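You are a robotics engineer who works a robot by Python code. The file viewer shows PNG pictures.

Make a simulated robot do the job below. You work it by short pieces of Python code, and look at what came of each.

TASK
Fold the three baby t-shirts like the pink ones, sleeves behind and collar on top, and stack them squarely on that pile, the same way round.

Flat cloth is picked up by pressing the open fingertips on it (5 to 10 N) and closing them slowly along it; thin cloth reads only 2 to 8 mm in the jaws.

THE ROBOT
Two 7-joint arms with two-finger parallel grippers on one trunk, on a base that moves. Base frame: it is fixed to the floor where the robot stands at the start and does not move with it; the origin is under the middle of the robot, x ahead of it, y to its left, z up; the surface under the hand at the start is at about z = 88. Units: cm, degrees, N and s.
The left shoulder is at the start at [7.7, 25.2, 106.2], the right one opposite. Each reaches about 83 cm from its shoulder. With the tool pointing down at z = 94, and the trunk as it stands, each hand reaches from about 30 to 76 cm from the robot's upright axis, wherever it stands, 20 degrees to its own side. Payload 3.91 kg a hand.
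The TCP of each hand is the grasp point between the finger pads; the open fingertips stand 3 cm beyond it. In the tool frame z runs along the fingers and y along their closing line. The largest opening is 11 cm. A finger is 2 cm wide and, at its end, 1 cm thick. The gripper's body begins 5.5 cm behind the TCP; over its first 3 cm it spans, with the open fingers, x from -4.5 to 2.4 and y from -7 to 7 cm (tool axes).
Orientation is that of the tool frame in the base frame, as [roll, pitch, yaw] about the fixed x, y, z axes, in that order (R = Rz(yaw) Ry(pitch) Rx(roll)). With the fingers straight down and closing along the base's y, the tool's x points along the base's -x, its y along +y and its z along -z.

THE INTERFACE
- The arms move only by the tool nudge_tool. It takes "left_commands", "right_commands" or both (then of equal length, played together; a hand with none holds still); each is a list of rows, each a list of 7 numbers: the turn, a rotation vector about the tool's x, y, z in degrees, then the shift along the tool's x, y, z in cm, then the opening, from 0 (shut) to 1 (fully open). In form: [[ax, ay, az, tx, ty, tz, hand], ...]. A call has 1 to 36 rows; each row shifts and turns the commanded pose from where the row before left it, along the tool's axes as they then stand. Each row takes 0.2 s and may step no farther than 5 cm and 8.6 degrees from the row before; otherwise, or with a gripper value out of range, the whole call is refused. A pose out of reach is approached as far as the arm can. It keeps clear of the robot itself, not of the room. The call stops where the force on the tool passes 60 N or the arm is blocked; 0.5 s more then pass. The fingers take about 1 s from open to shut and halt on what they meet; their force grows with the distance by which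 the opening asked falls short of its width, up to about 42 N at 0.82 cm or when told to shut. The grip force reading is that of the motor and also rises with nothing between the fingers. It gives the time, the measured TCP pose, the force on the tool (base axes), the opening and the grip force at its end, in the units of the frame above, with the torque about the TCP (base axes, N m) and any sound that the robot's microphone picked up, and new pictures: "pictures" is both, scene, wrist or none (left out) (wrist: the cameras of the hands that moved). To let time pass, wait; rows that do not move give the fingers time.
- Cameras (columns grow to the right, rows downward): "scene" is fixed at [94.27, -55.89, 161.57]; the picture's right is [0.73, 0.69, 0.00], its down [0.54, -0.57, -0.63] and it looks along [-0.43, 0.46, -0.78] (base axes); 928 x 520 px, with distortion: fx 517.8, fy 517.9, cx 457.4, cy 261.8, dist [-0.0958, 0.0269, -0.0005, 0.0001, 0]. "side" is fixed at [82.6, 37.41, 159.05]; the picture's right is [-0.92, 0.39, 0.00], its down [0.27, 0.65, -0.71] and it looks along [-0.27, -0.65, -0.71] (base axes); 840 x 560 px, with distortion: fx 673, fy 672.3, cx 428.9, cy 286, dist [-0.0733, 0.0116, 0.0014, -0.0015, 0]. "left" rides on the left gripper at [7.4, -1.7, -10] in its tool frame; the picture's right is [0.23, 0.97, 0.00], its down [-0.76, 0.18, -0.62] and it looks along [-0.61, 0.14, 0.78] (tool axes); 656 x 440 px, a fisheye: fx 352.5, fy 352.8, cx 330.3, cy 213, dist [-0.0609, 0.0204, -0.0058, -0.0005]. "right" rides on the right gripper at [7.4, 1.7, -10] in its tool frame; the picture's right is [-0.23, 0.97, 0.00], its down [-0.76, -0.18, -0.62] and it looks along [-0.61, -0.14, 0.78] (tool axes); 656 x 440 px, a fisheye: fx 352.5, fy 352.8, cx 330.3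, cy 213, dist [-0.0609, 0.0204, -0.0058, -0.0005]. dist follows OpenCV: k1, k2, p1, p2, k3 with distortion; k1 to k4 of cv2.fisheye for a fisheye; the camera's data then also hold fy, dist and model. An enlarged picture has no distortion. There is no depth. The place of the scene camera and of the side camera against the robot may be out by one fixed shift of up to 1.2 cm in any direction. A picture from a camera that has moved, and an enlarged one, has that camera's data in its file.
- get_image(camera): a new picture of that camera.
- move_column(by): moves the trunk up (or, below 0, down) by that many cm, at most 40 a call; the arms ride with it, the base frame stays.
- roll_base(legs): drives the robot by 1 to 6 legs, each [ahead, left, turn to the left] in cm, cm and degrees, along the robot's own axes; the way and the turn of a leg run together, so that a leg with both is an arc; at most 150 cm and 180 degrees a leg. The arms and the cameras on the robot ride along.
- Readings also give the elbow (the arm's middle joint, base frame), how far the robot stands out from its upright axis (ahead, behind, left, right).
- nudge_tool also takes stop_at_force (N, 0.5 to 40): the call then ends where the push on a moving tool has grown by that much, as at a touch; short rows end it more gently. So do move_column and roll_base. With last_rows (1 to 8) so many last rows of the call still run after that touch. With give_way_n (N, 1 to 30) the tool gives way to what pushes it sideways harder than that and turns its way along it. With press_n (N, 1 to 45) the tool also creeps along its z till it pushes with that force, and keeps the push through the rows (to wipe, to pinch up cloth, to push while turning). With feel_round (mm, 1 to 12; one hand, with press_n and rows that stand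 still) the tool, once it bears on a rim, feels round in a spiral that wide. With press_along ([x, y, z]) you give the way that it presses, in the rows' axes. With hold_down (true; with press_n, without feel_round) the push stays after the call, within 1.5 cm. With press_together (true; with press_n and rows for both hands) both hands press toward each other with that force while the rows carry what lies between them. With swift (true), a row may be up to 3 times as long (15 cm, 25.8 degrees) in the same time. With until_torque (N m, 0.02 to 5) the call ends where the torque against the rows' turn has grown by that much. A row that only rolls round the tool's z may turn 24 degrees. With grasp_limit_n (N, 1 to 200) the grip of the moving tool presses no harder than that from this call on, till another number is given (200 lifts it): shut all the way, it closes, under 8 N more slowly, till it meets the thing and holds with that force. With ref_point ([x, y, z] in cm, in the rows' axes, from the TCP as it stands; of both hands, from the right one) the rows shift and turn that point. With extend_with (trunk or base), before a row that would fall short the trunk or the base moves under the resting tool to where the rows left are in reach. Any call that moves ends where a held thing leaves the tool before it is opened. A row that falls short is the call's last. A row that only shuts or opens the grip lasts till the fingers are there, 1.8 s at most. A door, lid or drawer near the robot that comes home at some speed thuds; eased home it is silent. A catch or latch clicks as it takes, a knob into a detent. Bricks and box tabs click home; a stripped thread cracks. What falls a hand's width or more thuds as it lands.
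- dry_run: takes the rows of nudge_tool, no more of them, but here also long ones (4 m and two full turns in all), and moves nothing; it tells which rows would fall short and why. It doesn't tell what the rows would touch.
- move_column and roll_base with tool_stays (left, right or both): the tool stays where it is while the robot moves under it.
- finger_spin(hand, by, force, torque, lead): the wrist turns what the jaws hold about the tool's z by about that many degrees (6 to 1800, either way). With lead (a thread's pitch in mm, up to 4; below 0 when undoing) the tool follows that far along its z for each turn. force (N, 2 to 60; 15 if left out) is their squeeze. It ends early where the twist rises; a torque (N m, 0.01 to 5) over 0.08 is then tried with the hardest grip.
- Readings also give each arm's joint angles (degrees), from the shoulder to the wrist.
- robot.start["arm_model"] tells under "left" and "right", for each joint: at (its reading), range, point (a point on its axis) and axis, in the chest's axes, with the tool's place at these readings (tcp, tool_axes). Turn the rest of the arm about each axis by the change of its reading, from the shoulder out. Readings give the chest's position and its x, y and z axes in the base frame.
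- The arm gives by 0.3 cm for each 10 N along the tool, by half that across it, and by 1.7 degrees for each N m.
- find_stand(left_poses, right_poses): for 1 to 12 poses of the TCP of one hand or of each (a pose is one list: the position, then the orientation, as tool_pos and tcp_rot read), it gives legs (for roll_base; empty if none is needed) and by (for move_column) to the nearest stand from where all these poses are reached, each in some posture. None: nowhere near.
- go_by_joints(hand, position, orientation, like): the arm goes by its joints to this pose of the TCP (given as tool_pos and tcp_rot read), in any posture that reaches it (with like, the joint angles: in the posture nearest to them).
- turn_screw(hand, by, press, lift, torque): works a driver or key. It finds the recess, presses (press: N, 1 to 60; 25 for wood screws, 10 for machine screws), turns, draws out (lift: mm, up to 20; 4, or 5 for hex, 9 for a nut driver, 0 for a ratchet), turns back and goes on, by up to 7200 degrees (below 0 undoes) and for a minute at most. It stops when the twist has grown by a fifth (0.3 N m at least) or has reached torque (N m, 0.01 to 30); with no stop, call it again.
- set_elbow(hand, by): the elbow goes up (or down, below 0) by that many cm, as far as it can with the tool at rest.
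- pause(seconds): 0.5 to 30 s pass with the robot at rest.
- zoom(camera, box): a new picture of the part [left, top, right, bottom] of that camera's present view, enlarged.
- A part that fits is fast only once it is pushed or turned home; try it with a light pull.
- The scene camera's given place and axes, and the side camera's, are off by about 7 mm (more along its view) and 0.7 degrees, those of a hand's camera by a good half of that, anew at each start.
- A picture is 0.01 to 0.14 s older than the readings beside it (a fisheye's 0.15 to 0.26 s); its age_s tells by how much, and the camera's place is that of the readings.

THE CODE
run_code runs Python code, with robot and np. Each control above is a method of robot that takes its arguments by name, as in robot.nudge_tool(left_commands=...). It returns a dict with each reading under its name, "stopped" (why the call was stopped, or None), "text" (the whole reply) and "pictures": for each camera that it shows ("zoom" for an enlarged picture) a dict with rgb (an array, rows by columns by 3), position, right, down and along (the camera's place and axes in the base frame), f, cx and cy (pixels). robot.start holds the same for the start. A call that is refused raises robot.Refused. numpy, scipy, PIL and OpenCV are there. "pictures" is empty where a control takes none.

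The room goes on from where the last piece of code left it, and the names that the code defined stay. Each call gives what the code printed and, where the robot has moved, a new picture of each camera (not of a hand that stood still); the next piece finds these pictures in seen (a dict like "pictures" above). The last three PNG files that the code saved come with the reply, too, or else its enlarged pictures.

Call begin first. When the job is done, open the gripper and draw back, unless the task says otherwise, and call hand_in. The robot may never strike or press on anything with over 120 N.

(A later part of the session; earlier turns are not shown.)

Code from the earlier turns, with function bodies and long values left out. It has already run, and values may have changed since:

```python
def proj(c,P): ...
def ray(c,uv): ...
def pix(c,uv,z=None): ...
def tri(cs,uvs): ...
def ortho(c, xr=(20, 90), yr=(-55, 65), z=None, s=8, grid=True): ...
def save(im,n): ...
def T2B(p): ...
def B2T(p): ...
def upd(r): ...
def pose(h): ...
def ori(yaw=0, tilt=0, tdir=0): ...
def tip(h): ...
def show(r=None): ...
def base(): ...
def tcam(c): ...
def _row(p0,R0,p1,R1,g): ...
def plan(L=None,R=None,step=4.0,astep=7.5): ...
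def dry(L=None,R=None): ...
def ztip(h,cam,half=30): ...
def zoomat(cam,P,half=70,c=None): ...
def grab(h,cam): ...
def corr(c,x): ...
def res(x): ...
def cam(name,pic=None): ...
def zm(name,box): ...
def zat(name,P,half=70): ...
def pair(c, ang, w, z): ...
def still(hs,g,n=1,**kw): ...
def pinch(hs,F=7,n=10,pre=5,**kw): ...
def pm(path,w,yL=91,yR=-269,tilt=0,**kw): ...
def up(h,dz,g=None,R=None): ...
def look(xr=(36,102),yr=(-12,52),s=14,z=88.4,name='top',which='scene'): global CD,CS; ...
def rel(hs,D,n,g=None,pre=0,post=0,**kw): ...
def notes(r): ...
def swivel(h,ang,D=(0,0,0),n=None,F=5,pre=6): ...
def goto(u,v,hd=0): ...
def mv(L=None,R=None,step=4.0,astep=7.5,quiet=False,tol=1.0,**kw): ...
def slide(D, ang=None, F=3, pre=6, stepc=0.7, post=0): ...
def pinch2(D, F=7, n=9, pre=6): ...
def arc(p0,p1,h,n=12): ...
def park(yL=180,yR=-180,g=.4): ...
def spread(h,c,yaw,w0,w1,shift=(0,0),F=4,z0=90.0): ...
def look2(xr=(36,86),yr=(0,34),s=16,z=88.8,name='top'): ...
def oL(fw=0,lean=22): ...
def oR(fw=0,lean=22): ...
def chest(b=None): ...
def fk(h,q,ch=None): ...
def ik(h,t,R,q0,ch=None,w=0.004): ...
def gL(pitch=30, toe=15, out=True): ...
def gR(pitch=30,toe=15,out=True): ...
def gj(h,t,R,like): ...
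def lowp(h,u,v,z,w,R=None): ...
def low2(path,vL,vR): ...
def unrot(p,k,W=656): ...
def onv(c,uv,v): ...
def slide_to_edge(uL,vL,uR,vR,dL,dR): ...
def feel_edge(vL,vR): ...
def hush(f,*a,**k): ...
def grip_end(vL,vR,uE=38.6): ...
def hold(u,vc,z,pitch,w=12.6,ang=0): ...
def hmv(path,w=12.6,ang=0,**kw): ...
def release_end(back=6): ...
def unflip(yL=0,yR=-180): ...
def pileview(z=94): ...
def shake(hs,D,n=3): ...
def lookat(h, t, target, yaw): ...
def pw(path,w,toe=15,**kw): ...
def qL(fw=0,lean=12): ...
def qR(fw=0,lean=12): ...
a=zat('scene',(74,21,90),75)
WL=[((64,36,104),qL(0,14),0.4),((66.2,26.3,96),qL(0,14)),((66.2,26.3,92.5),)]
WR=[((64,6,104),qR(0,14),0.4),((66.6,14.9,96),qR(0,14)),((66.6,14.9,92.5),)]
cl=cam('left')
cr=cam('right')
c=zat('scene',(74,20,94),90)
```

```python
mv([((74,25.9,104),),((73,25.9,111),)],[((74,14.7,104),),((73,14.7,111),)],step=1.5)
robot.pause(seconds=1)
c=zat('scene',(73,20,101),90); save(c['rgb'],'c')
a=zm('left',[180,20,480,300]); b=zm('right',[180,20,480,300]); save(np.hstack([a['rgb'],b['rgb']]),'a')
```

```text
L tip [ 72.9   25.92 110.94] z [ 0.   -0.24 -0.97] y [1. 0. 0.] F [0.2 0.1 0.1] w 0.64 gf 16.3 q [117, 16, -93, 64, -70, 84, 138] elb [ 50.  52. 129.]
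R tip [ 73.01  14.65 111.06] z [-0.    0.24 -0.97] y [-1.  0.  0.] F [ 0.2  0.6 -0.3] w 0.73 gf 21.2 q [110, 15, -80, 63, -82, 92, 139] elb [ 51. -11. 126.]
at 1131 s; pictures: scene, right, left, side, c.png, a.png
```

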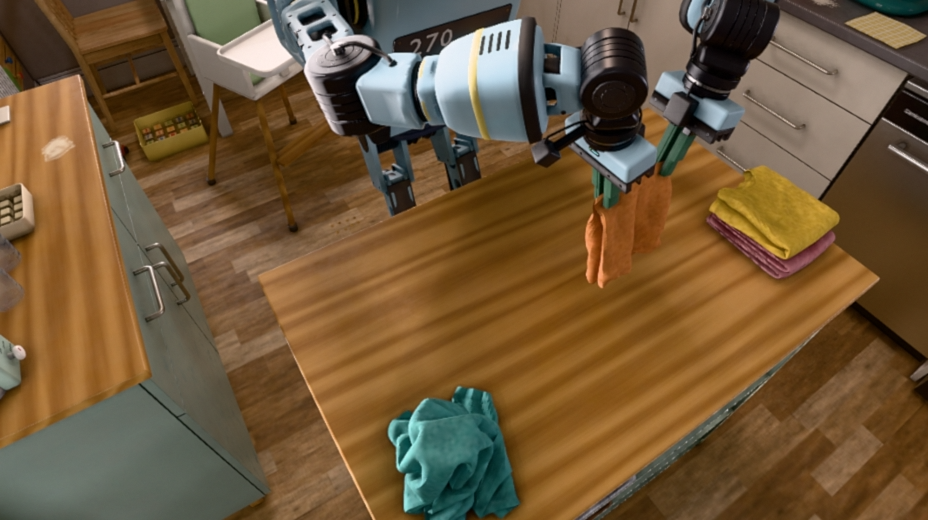

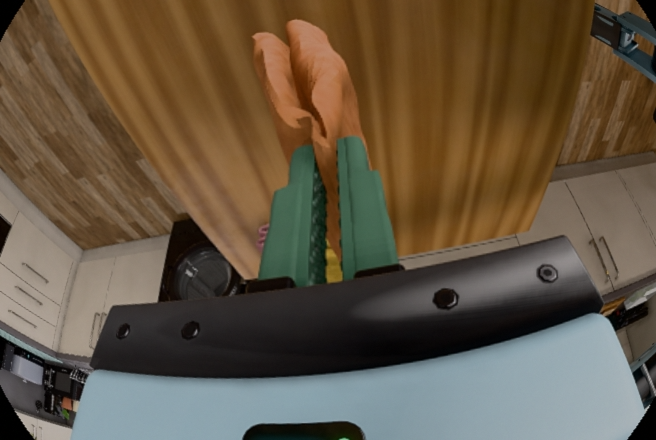

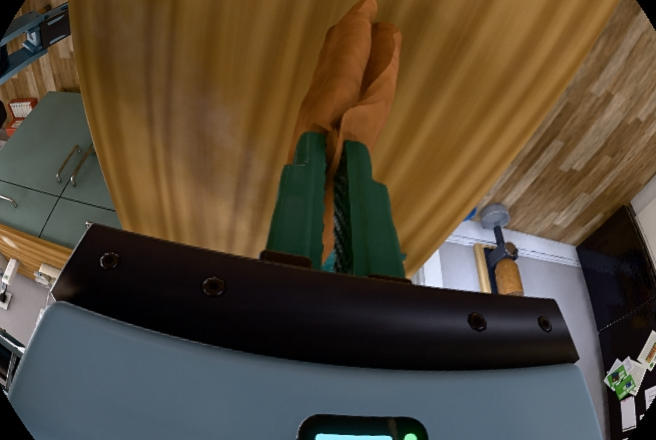

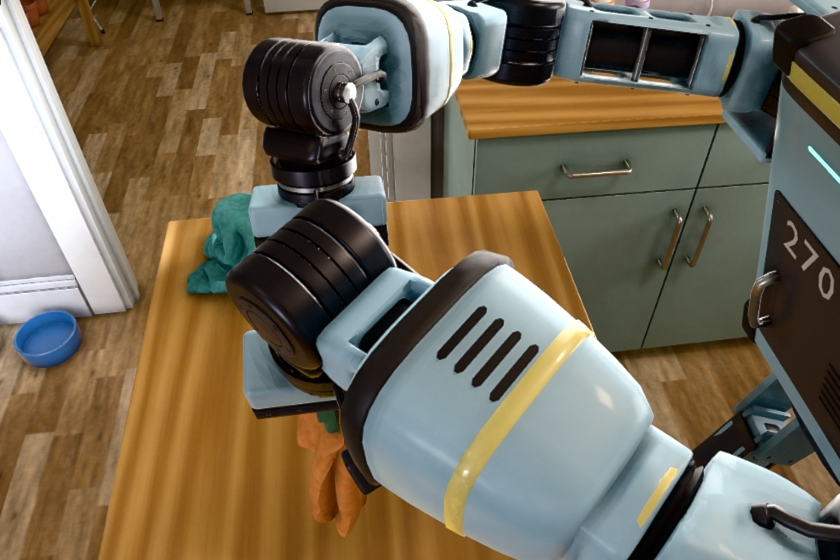

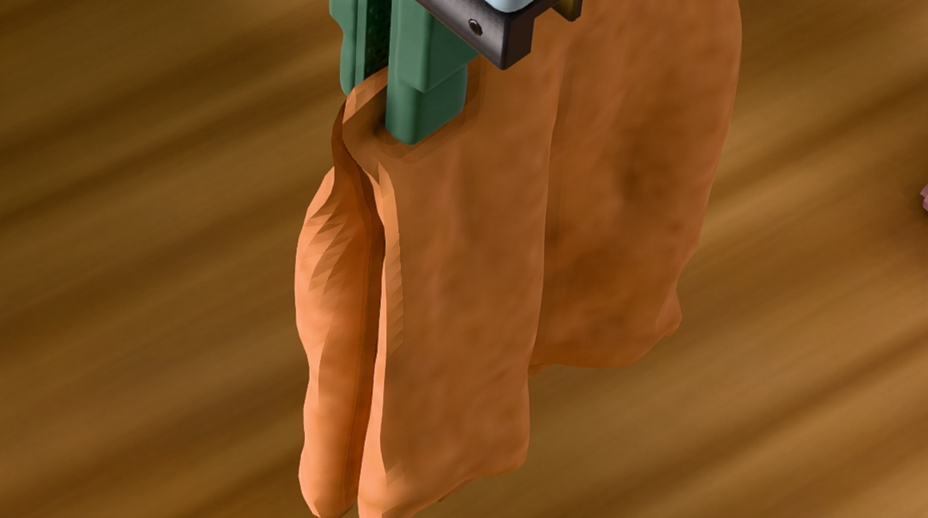

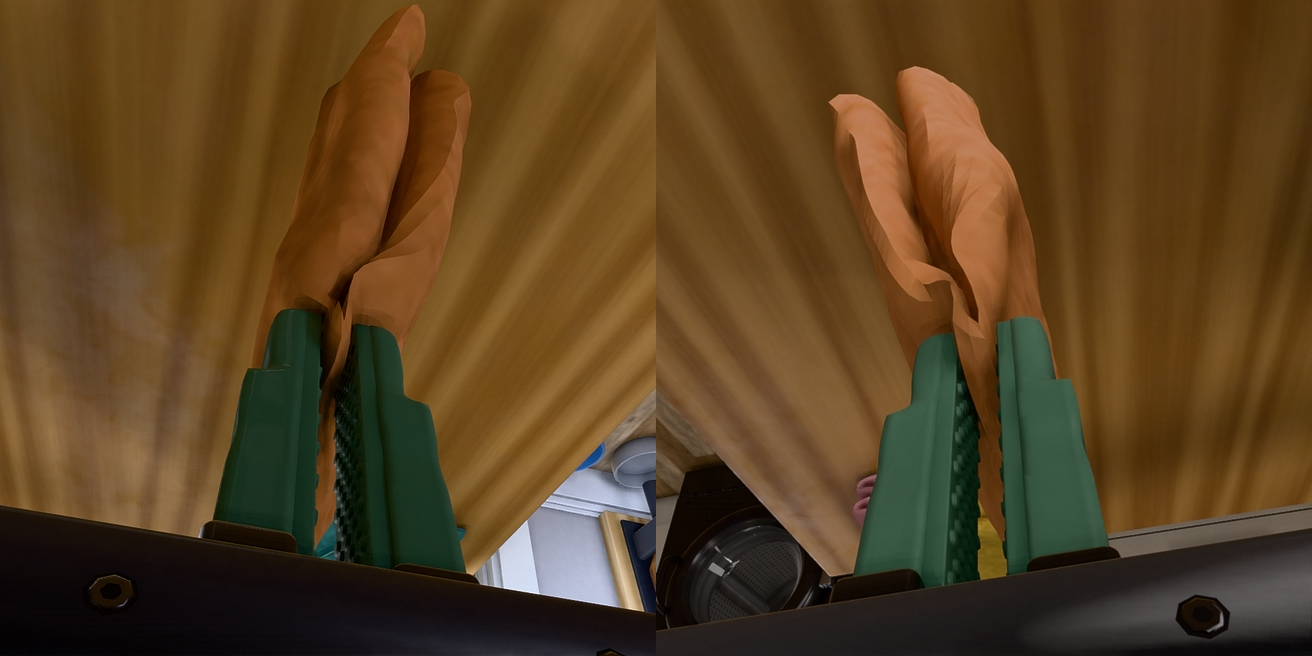

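```python
goto(-8,20.4,0)
def two(path,w=11.3,vc=20.3,lean=14,fw=0):
    return [((u,vc+w/2,z),qL(fw,lean)) for u,z in path],[((u,vc-w/2,z),qR(fw,lean)) for u,z in path]
dry(*two([(35.5,111),(35.5,102.5),(43,101.5),(50,97),(53,91)]))
show()
```

```text
base(T) [-7.9 20.8] head -0.2 chest [ -7.2  20.5 123.2] [0.9334, -0.246, -0.2611] trunk [-48.0, 3.4] out [63.6, 28.0, 38.6, 38.5]
every row is in reach
L tip [ 49.75  25.74 111.12] z [ 0.   -0.24 -0.97] y [1. 0. 0.] F [-0.5 -0.  -0.2] w 0.64 gf 16.4 q [117, 16, -93, 64, -70, 84, 138] elb [ 27.  52. 129.]
R tip [ 49.77  14.63 111.14] z [ 0.    0.24 -0.97] y [-1.  0. -0.] F [-0.6  0.5  0.7] w 0.73 gf 21.1 q [110, 15, -80, 63, -82, 92, 139] elb [ 27. -11. 126.]
at 1135 s; pictures: scene, right, left, side
```

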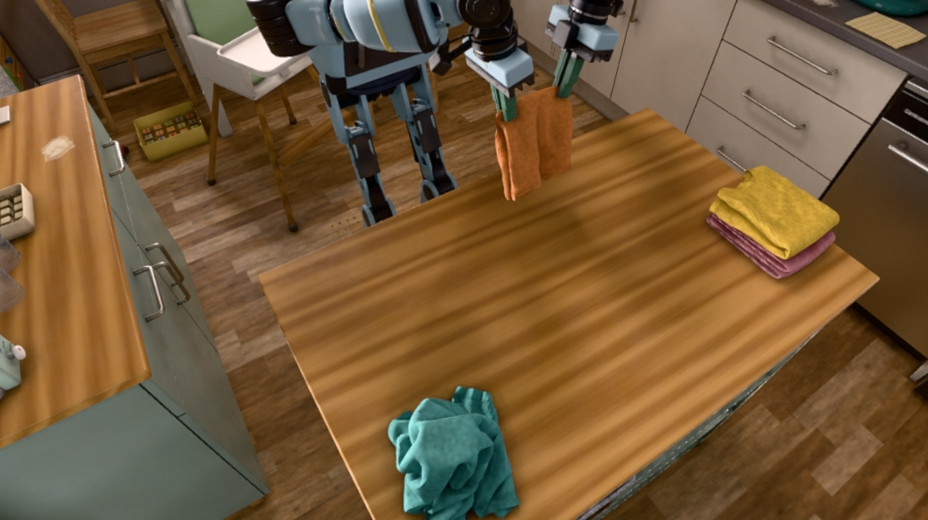

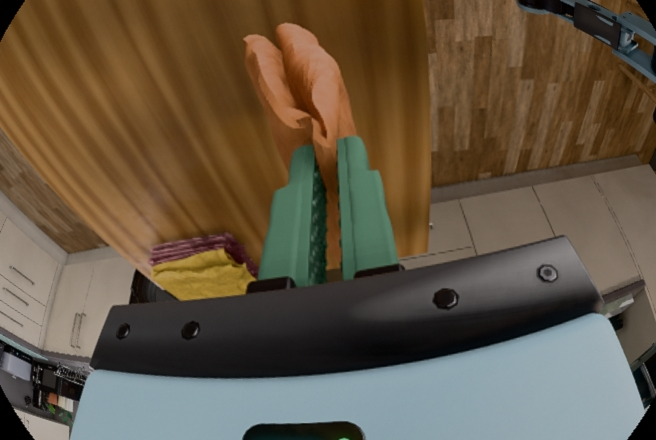

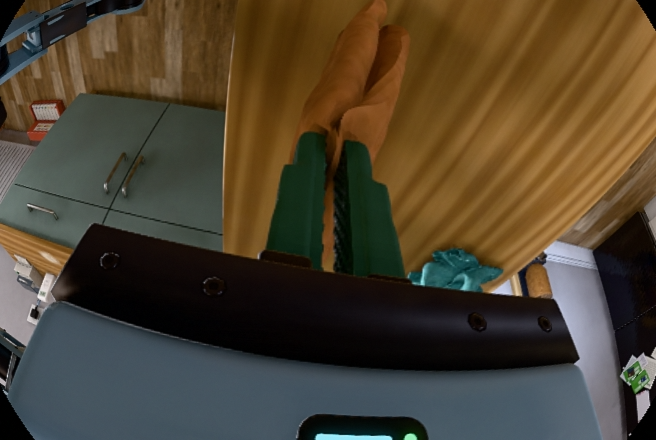

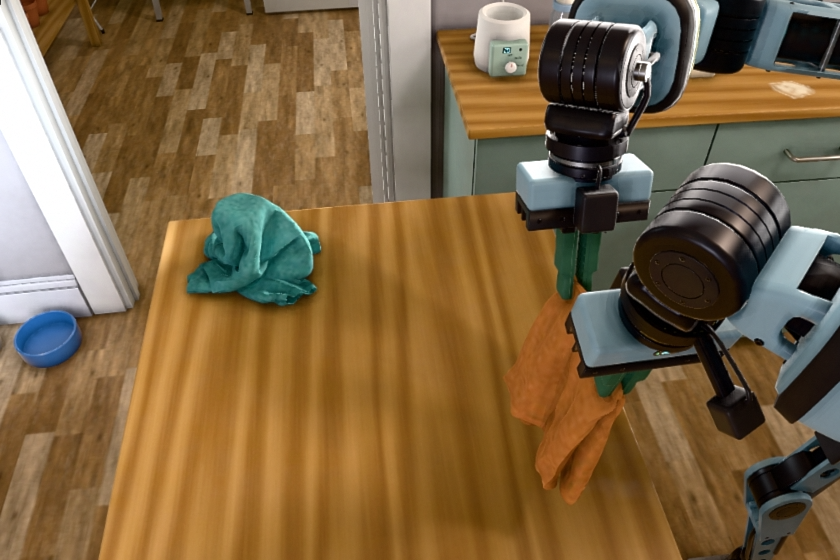

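```python
W=two([(34.8,111),(34.8,101.5)],w=11.5,lean=11)
dry(*W)
mv(*W,step=1.5)
mv(*two([(41,100.5),(46,98)],w=11.5,lean=11),step=1.0)
c=zat('scene',(42,20,92),90); save(c['rgb'],'c')
```

```text
every row is in reach
L tip [ 34.87  26.09 101.57] z [-0.   -0.19 -0.98] y [ 1.   -0.01 -0.  ] F [-0.1 -1.7  0.5] w 0.64 gf 16.0 q [114, 30, -100, 107, -82, 72, 166] elb [ 25.  59. 127.]
R tip [ 34.87  14.64 101.43] z [-0.    0.2  -0.98] y [-1. -0.  0.] F [-0.2  0.1  0.3] w 0.73 gf 20.9 q [101, 30, -84, 107, -90, 84, 167] elb [ 25. -19. 121.]
L tip [45.95 26.14 98.03] z [ 0.   -0.2  -0.98] y [1. 0. 0.] F [ 0.2 -1.4 -0.3] w 0.65 gf 16.6 q [107, 21, -99, 79, -80, 73, 146] elb [ 27.  55. 124.]
R tip [45.85 14.63 97.85] z [-0.    0.19 -0.98] y [-1. -0. -0.] F [-0.4  1.8  0.4] w 0.73 gf 20.8 q [98, 20, -85, 78, -91, 82, 146] elb [ 27. -14. 119.]
at 1143 s; pictures: scene, right, left, side, c.png
```

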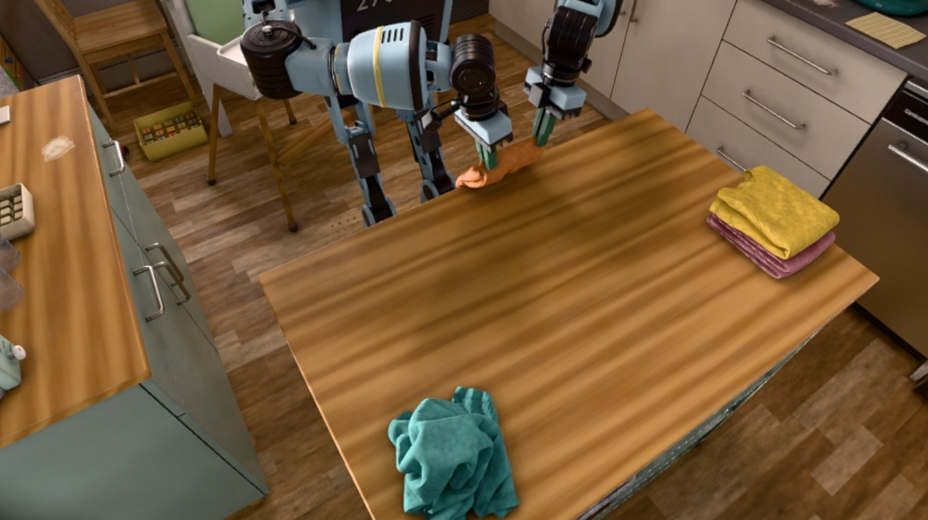

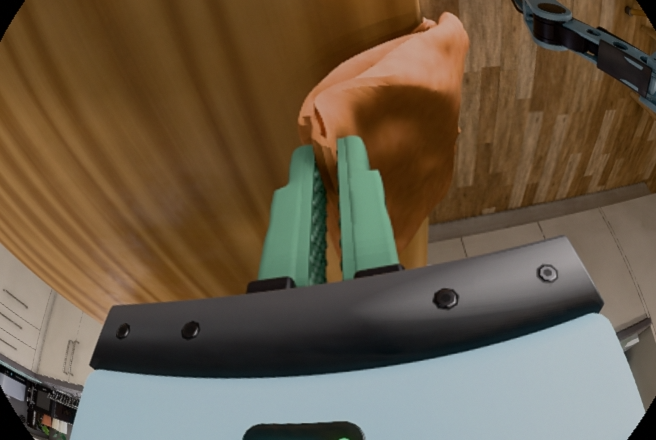

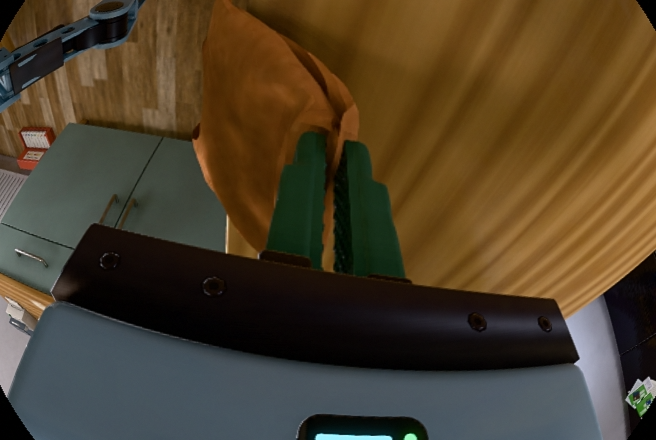

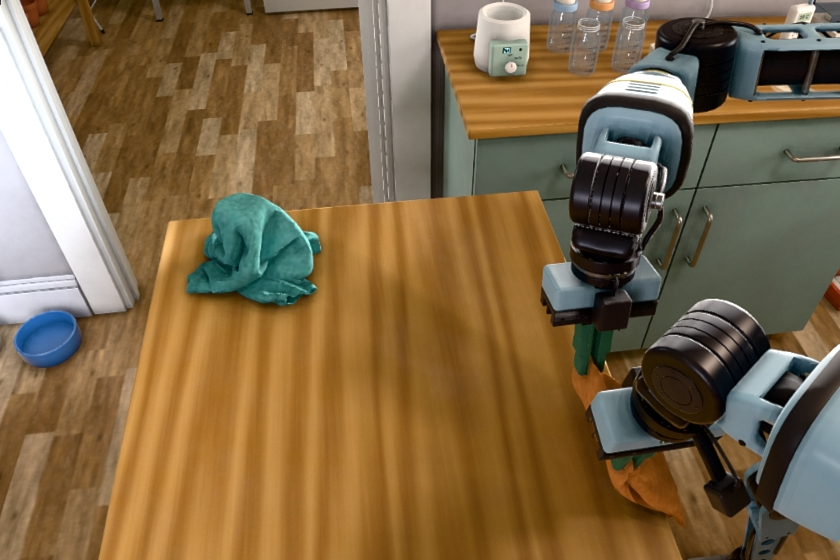

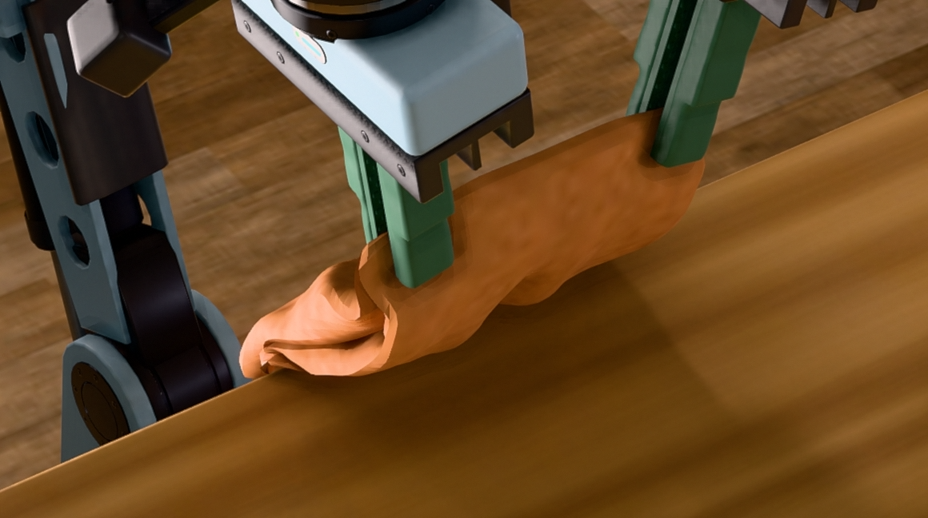

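```python
mv(*two([(50,94.8),(53.3,91.2)],w=11.6,lean=12),step=1.0)
c=zat('scene',(46,20,90),90); save(c['rgb'],'c')
cl=cam('left'); cr=cam('right')
save(np.hstack([ortho(cl,(33,60),(14,33),89.6,25),ortho(cr,(33,60),(8,27),89.6,25)]),'a')
```

```text
L tip [53.28 26.04 91.18] z [-0.   -0.21 -0.98] y [ 1.    0.   -0.01] F [-0.7 -3.5  0.5] w 0.65 gf 16.1 q [99, 8, -98, 47, -78, 72, 126] elb [ 28.  47. 118.]
R tip [53.27 14.31 91.51] z [-0.    0.2  -0.98] y [-1. -0.  0.] F [0.1 2.1 0.3] w 0.73 gf 20.6 q [94, 8, -85, 46, -91, 78, 126] elb [ 27.  -7. 117.]
at 1146 s; pictures: scene, right, left, side, c.png, a.png
```

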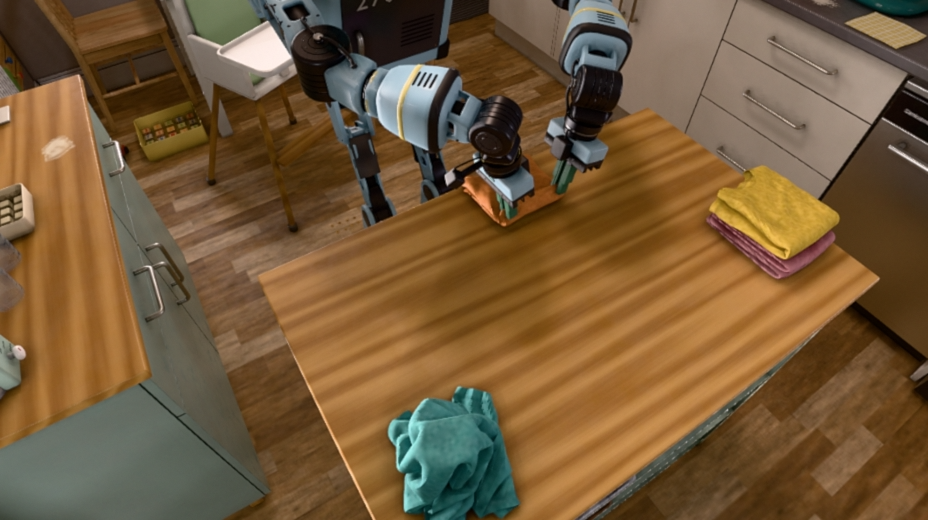

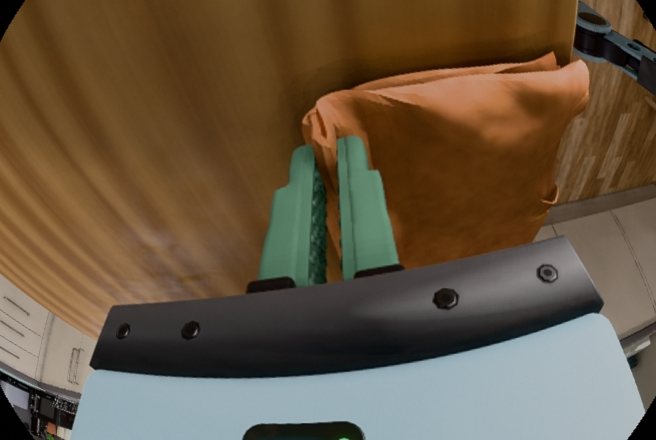

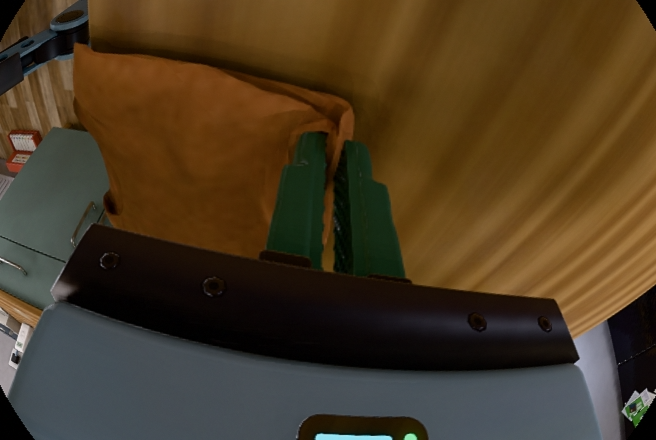

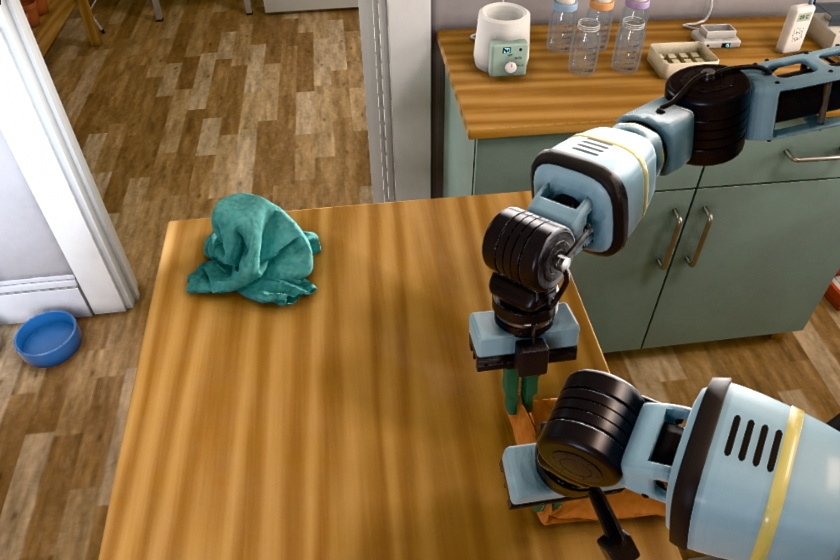

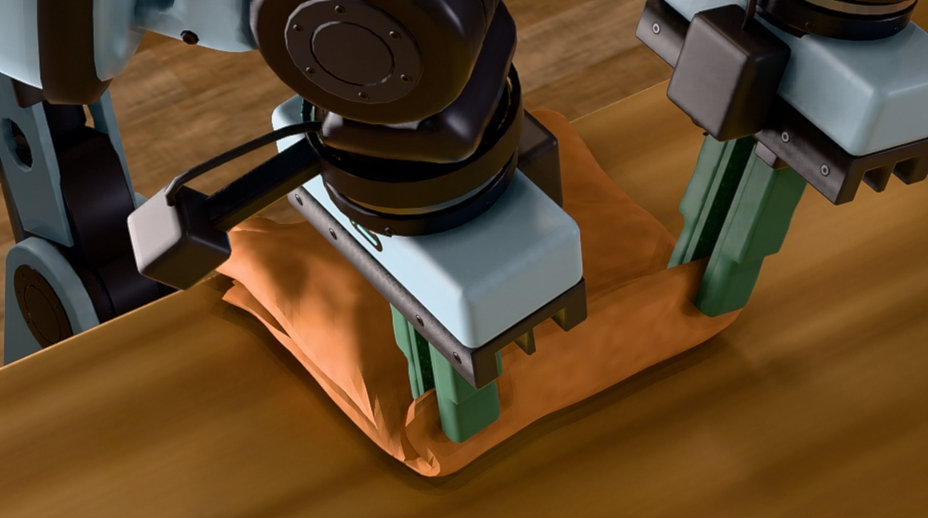

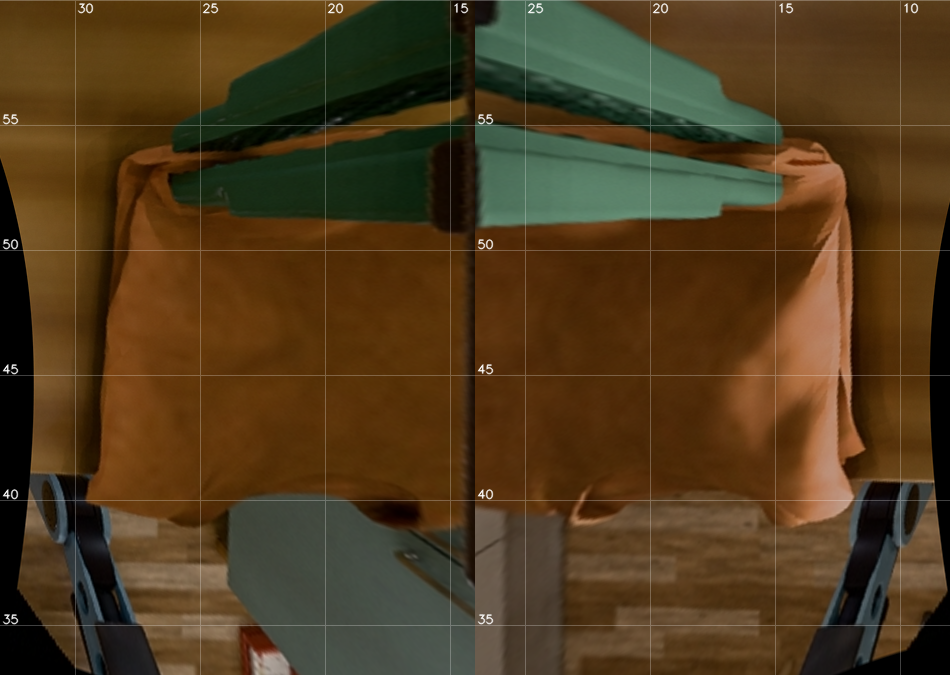

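```python
mv(*two([(53.2,90.2)],w=11.3,lean=12),step=0.6,quiet=True)
hush(rel,'LR',(0.5,0,0),5,g=0.26)
hush(rel,'LR',(1.0,0,0.5),3)
hush(rel,'LR',(1.6,0,0.9),4)
hush(rel,'LR',(0,0,7),4)
mv(L=[((48,36,106),qL(0,10)),((40,48,110),ori(180))],R=[((48,4,106),qR(0,10)),((36,-12,112),ori(-180))],quiet=True)
im=look((32,64),(6,36),25,90)
a=zat('scene',(46,21,90),65); save(a['rgb'],'a')
c=zat('side',(46,20,90),110); save(c['rgb'],'c')
```

```text
at 1156 s; pictures: scene, right, left, side, top.png, a.png, c.png
```

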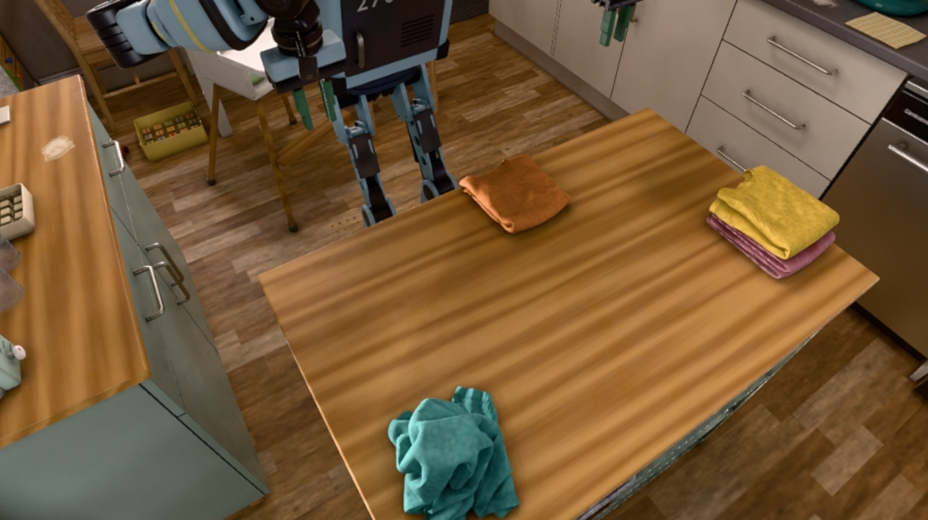

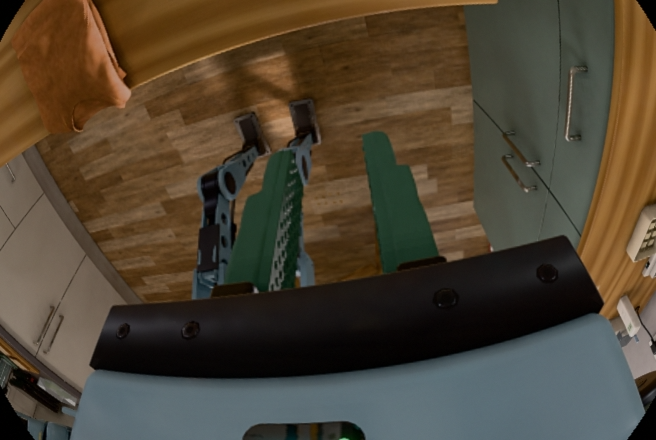

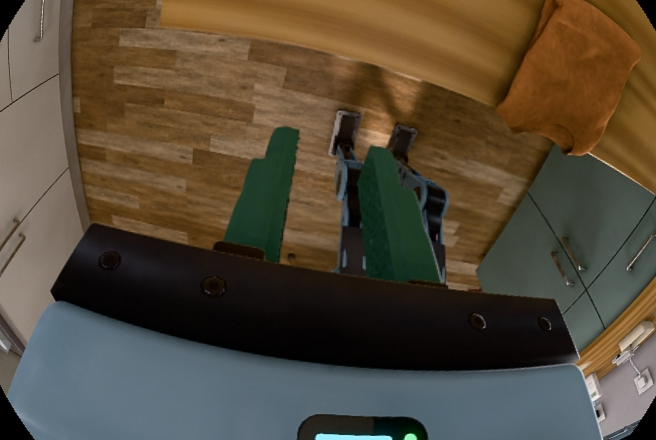

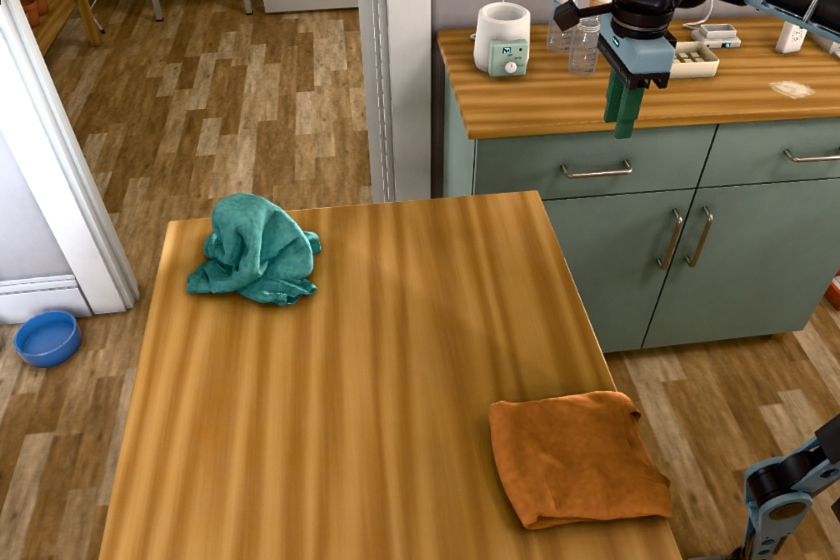

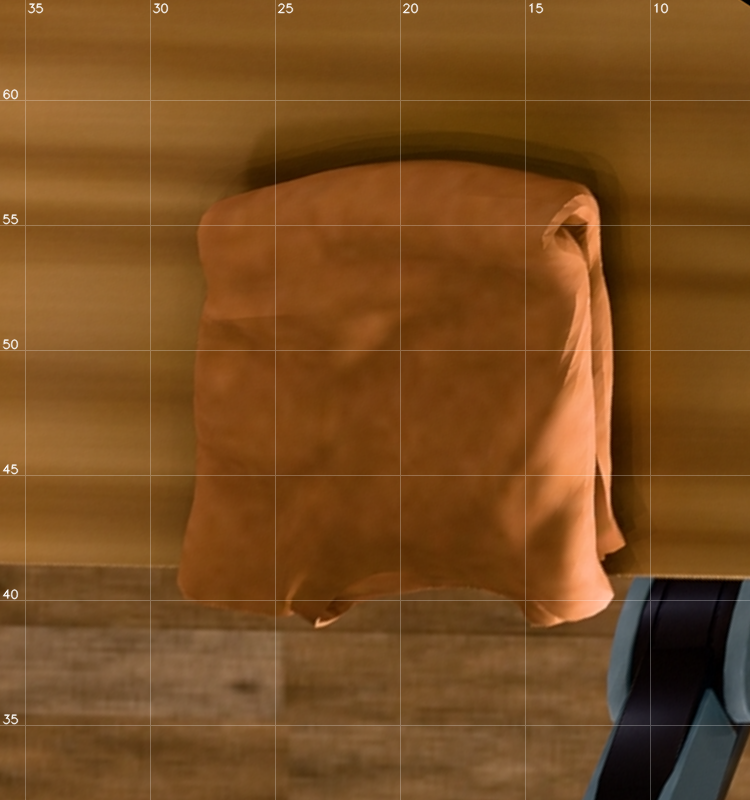

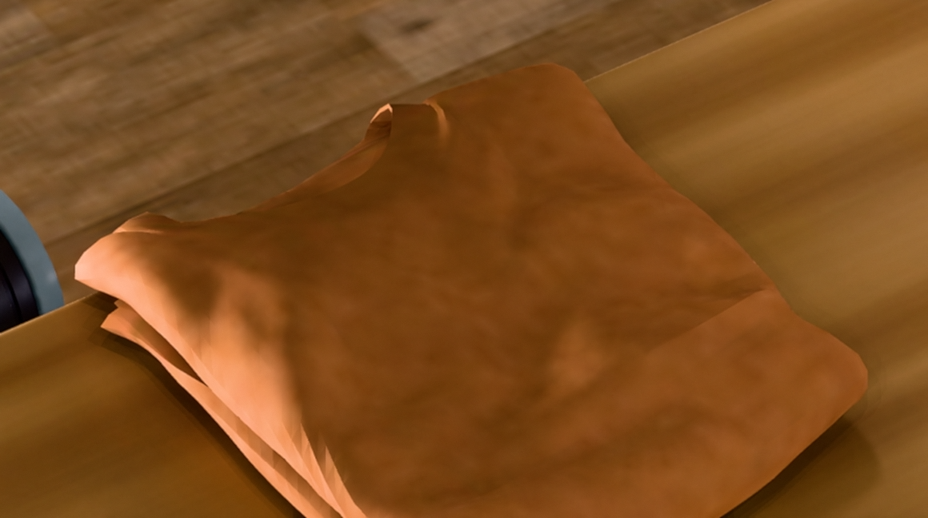

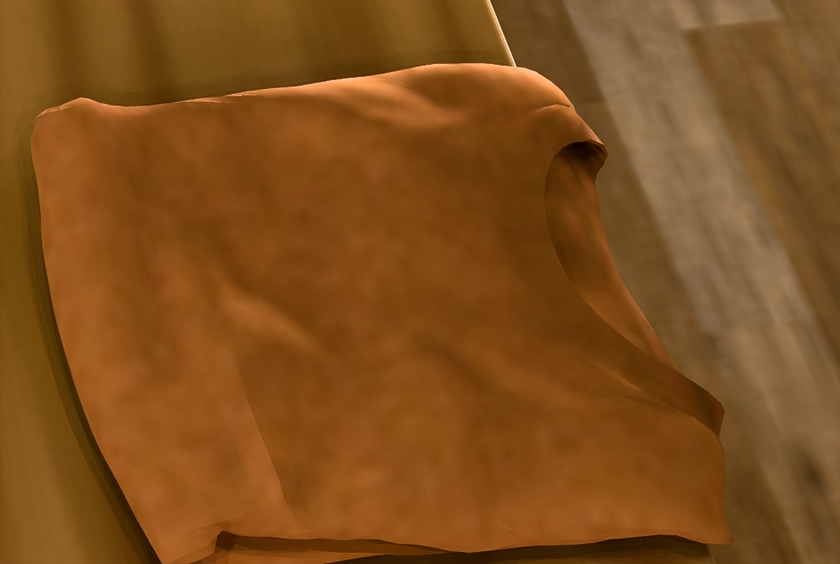

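```python
vc=20.0
gj('L',(48,vc+20,108),gL(25),[70,35,-65,115,10,-70,-15])
gj('R',(48,vc-20,108),gR(25),[70,35,-65,115,10,-70,-15])
show()
mv(L=[((36,vc+12,100),gL(25),.8),((31,vc+9,89.4),gL(20),.8)],R=[((36,vc-12,100),gR(25),.8),((31,vc-9,89.4),gR(20),.8)],step=2.5)
a=zat('left',(39,vc+2,88.5),130); b=zat('right',(39,vc-2,88.5),130); save(np.hstack([a['rgb'],b['rgb']]),'a')
```

```text
ik [ 74.  56. -64. 126.  22. -60. -29.] 0.0
ik [ 74.  57. -64. 126.  23. -59. -29.] 0.0
L tip [ 48.02  39.99 108.13] z [ 0.87 -0.24 -0.42] y [ 0.41 -0.11  0.91] F [-0.3  0.5 -0.4] w 2.81 gf 0.1 q [73, 56, -62, 127, 23, -60, -30] elb [ 13.  72. 112.]
R tip [4.797e+01 6.000e-02 1.081e+02] z [ 0.88  0.23 -0.42] y [-0.41 -0.11 -0.91] F [ 0.3 -0.  -0.6] w 2.84 gf 0.1 q [73, 56, -62, 126, 23, -59, -30] elb [ 13. -32. 113.]
L tip [31.01 28.96 89.23] z [ 0.91 -0.24 -0.34] y [ 0.33 -0.09  0.94] F [ 0.3 -0.5 -0.6] w 8.81 gf 0.1 q [41, 40, -84, 130, -38, -73, -9] elb [ 8. 65. 99.]
R tip [31.02 10.9  89.35] z [ 0.91  0.25 -0.34] y [-0.33 -0.08 -0.94] F [ 0.1 -1.3  0.4] w 8.85 gf 0.0 q [40, 42, -82, 131, -38, -71, -9] elb [  6. -25.  99.]
at 1169 s; pictures: scene, right, left, side, a.png
```

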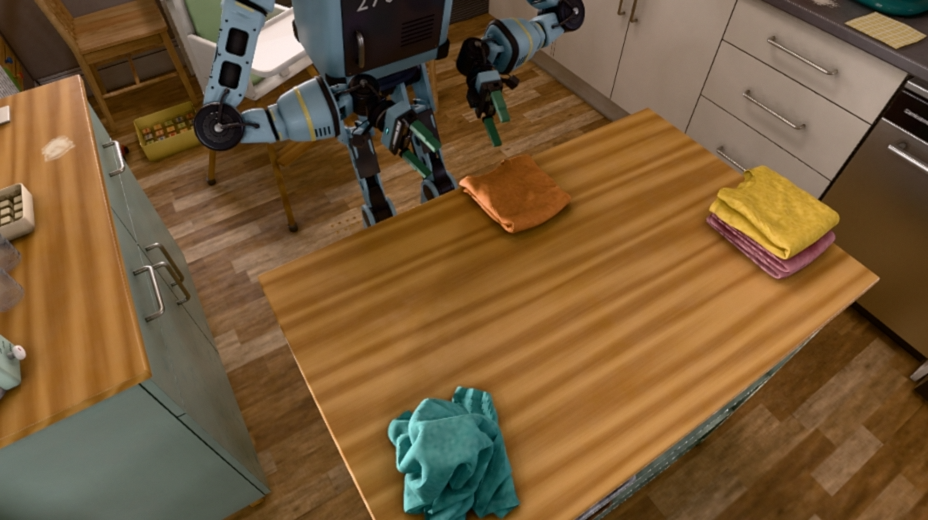

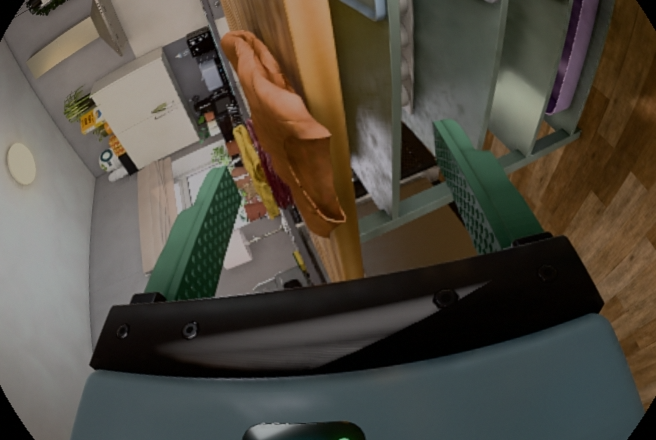

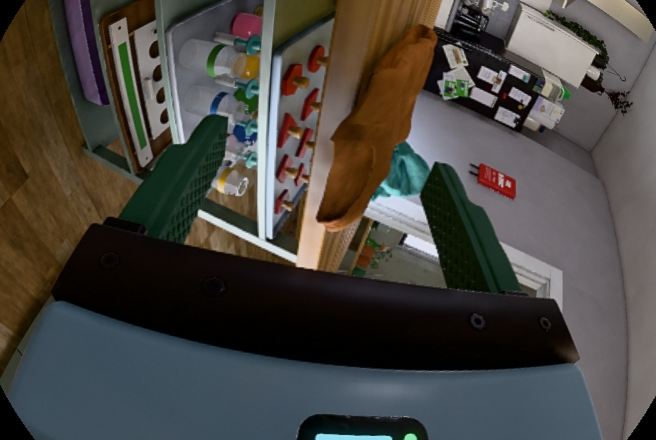

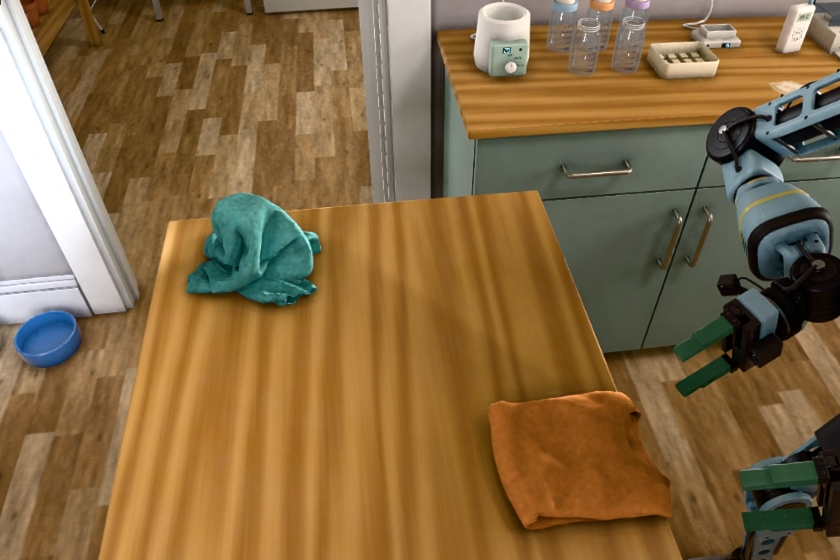

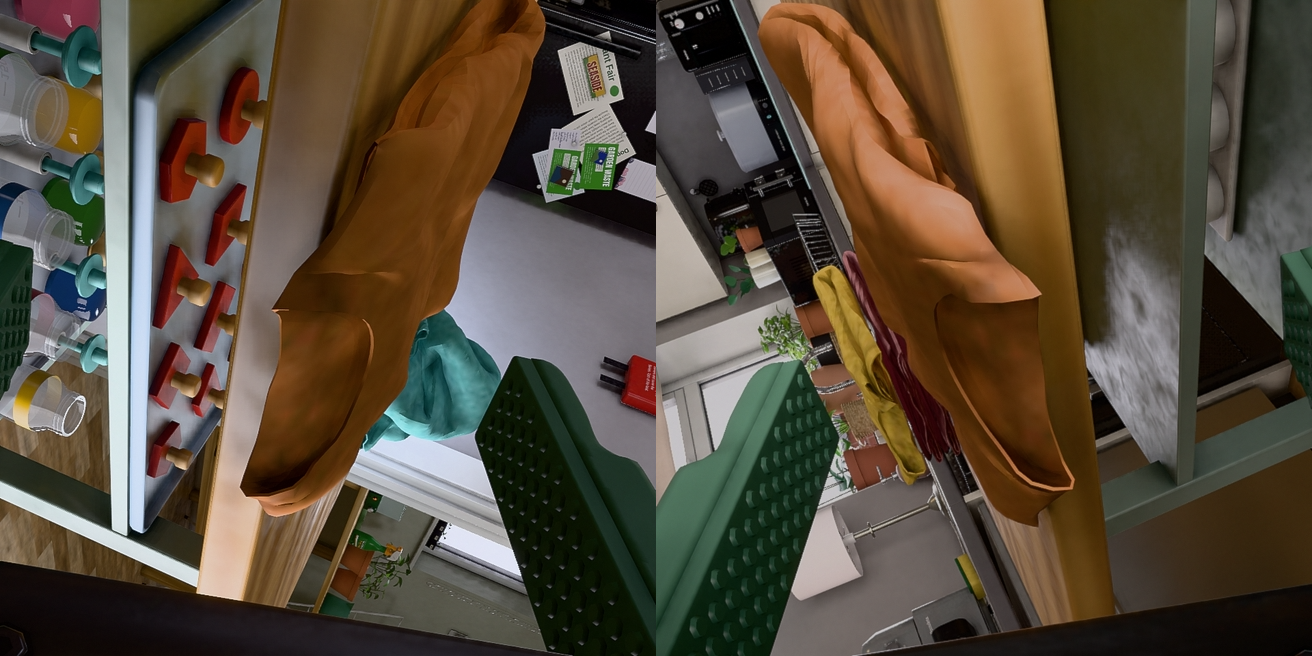

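```python
print('tipL',tri([a,b],[(275,310),(417,487)]))
print('tipR',tri([a,b],[(243,490),(384,295)]))
s=zat('scene',(46,21,90),65); d=zat('side',(46,20,90),110)
print('hemR corner',tri([s,b],[(103,328),(298,190)]))
print('shoulder R',tri([s,b],[(76,277),(322,212)]))
print('shoulder L',tri([d,a],[(732,543),(352,195)]))
for nm,P in dict(hemL=pix(a,(377,143),88.5)).items(): print(nm,P)
```

```text
tipL (array([37.35096528, 24.40411684, 87.27726726]), [0.05049690710351921, 0.05049690710348872])
tipR (array([37.5391616 , 15.20839002, 87.22578225]), [0.0687473747642289, 0.06874737476424876])
hemR corner (array([40.30865042, 12.54520003, 88.07425177]), [0.4025213656278899, 0.40252136562789403])
shoulder R (array([38.50081436, 12.5978228 , 88.16213597]), [0.020585954905847883, 0.020585954905835917])
shoulder L (array([38.68199959, 28.33963317, 88.27532859]), [0.4489130543665118, 0.44891305436651646])
hemL [[40.11861839 28.66669854 88.5       ]]
at 1169 s; pictures: 915_zoom.png, 916_zoom.png
```

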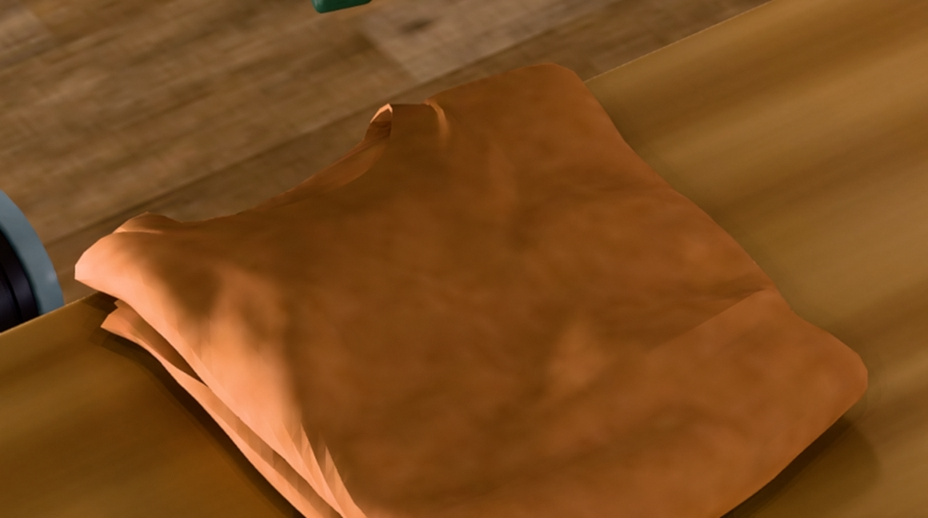

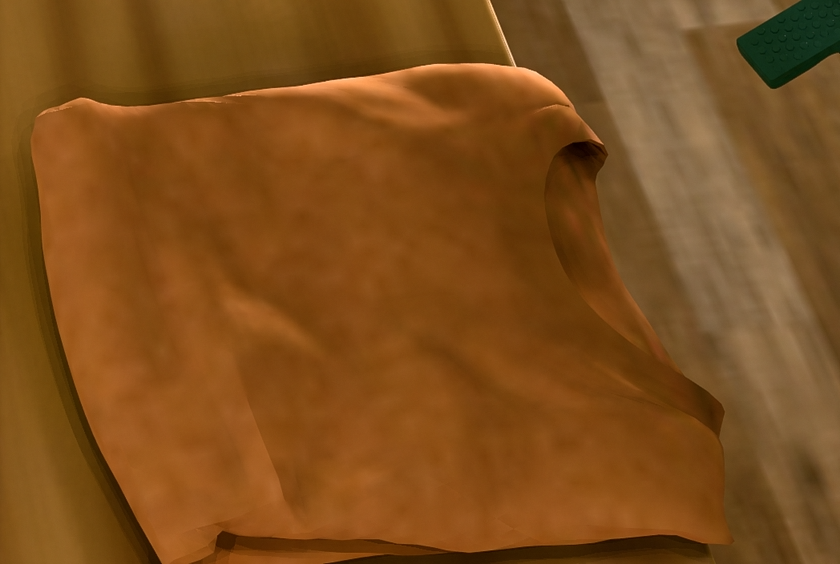

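```python
vL,vR=26.0,13.9
mv(*low2([(33,85.4,7.5),(38.6,85.4,7.5)],vL,vR),step=1.5,quiet=True)
mv(*low2([(38.6,87.0,7.5),(38.4,88.3,7),(38.5,89.3,6),(39.3,89.5,5)],vL,vR),step=0.5)
a=zat('left',(39,25,89),110); b=zat('right',(39,15,89),110); save(np.hstack([a['rgb'],b['rgb']]),'a')
d=zat('side',(40,20,90),90); save(d['rgb'],'d')
```

```text
L tip [40.26 25.56 91.74] z [ 0.91 -0.24 -0.34] y [ 0.33 -0.09  0.94] F [0.8 1.  0.7] w 5.0 gf 0.0 q [52, 33, -78, 120, -24, -69, -13] elb [13. 61. 99.]
R tip [40.29 14.26 91.77] z [ 0.91  0.24 -0.34] y [-0.33 -0.09 -0.94] F [-0.2 -0.6 -0.4] w 4.97 gf 0.0 q [51, 34, -77, 120, -24, -67, -13] elb [ 12. -21. 100.]
at 1174 s; pictures: scene, right, left, side, a.png, d.png
```

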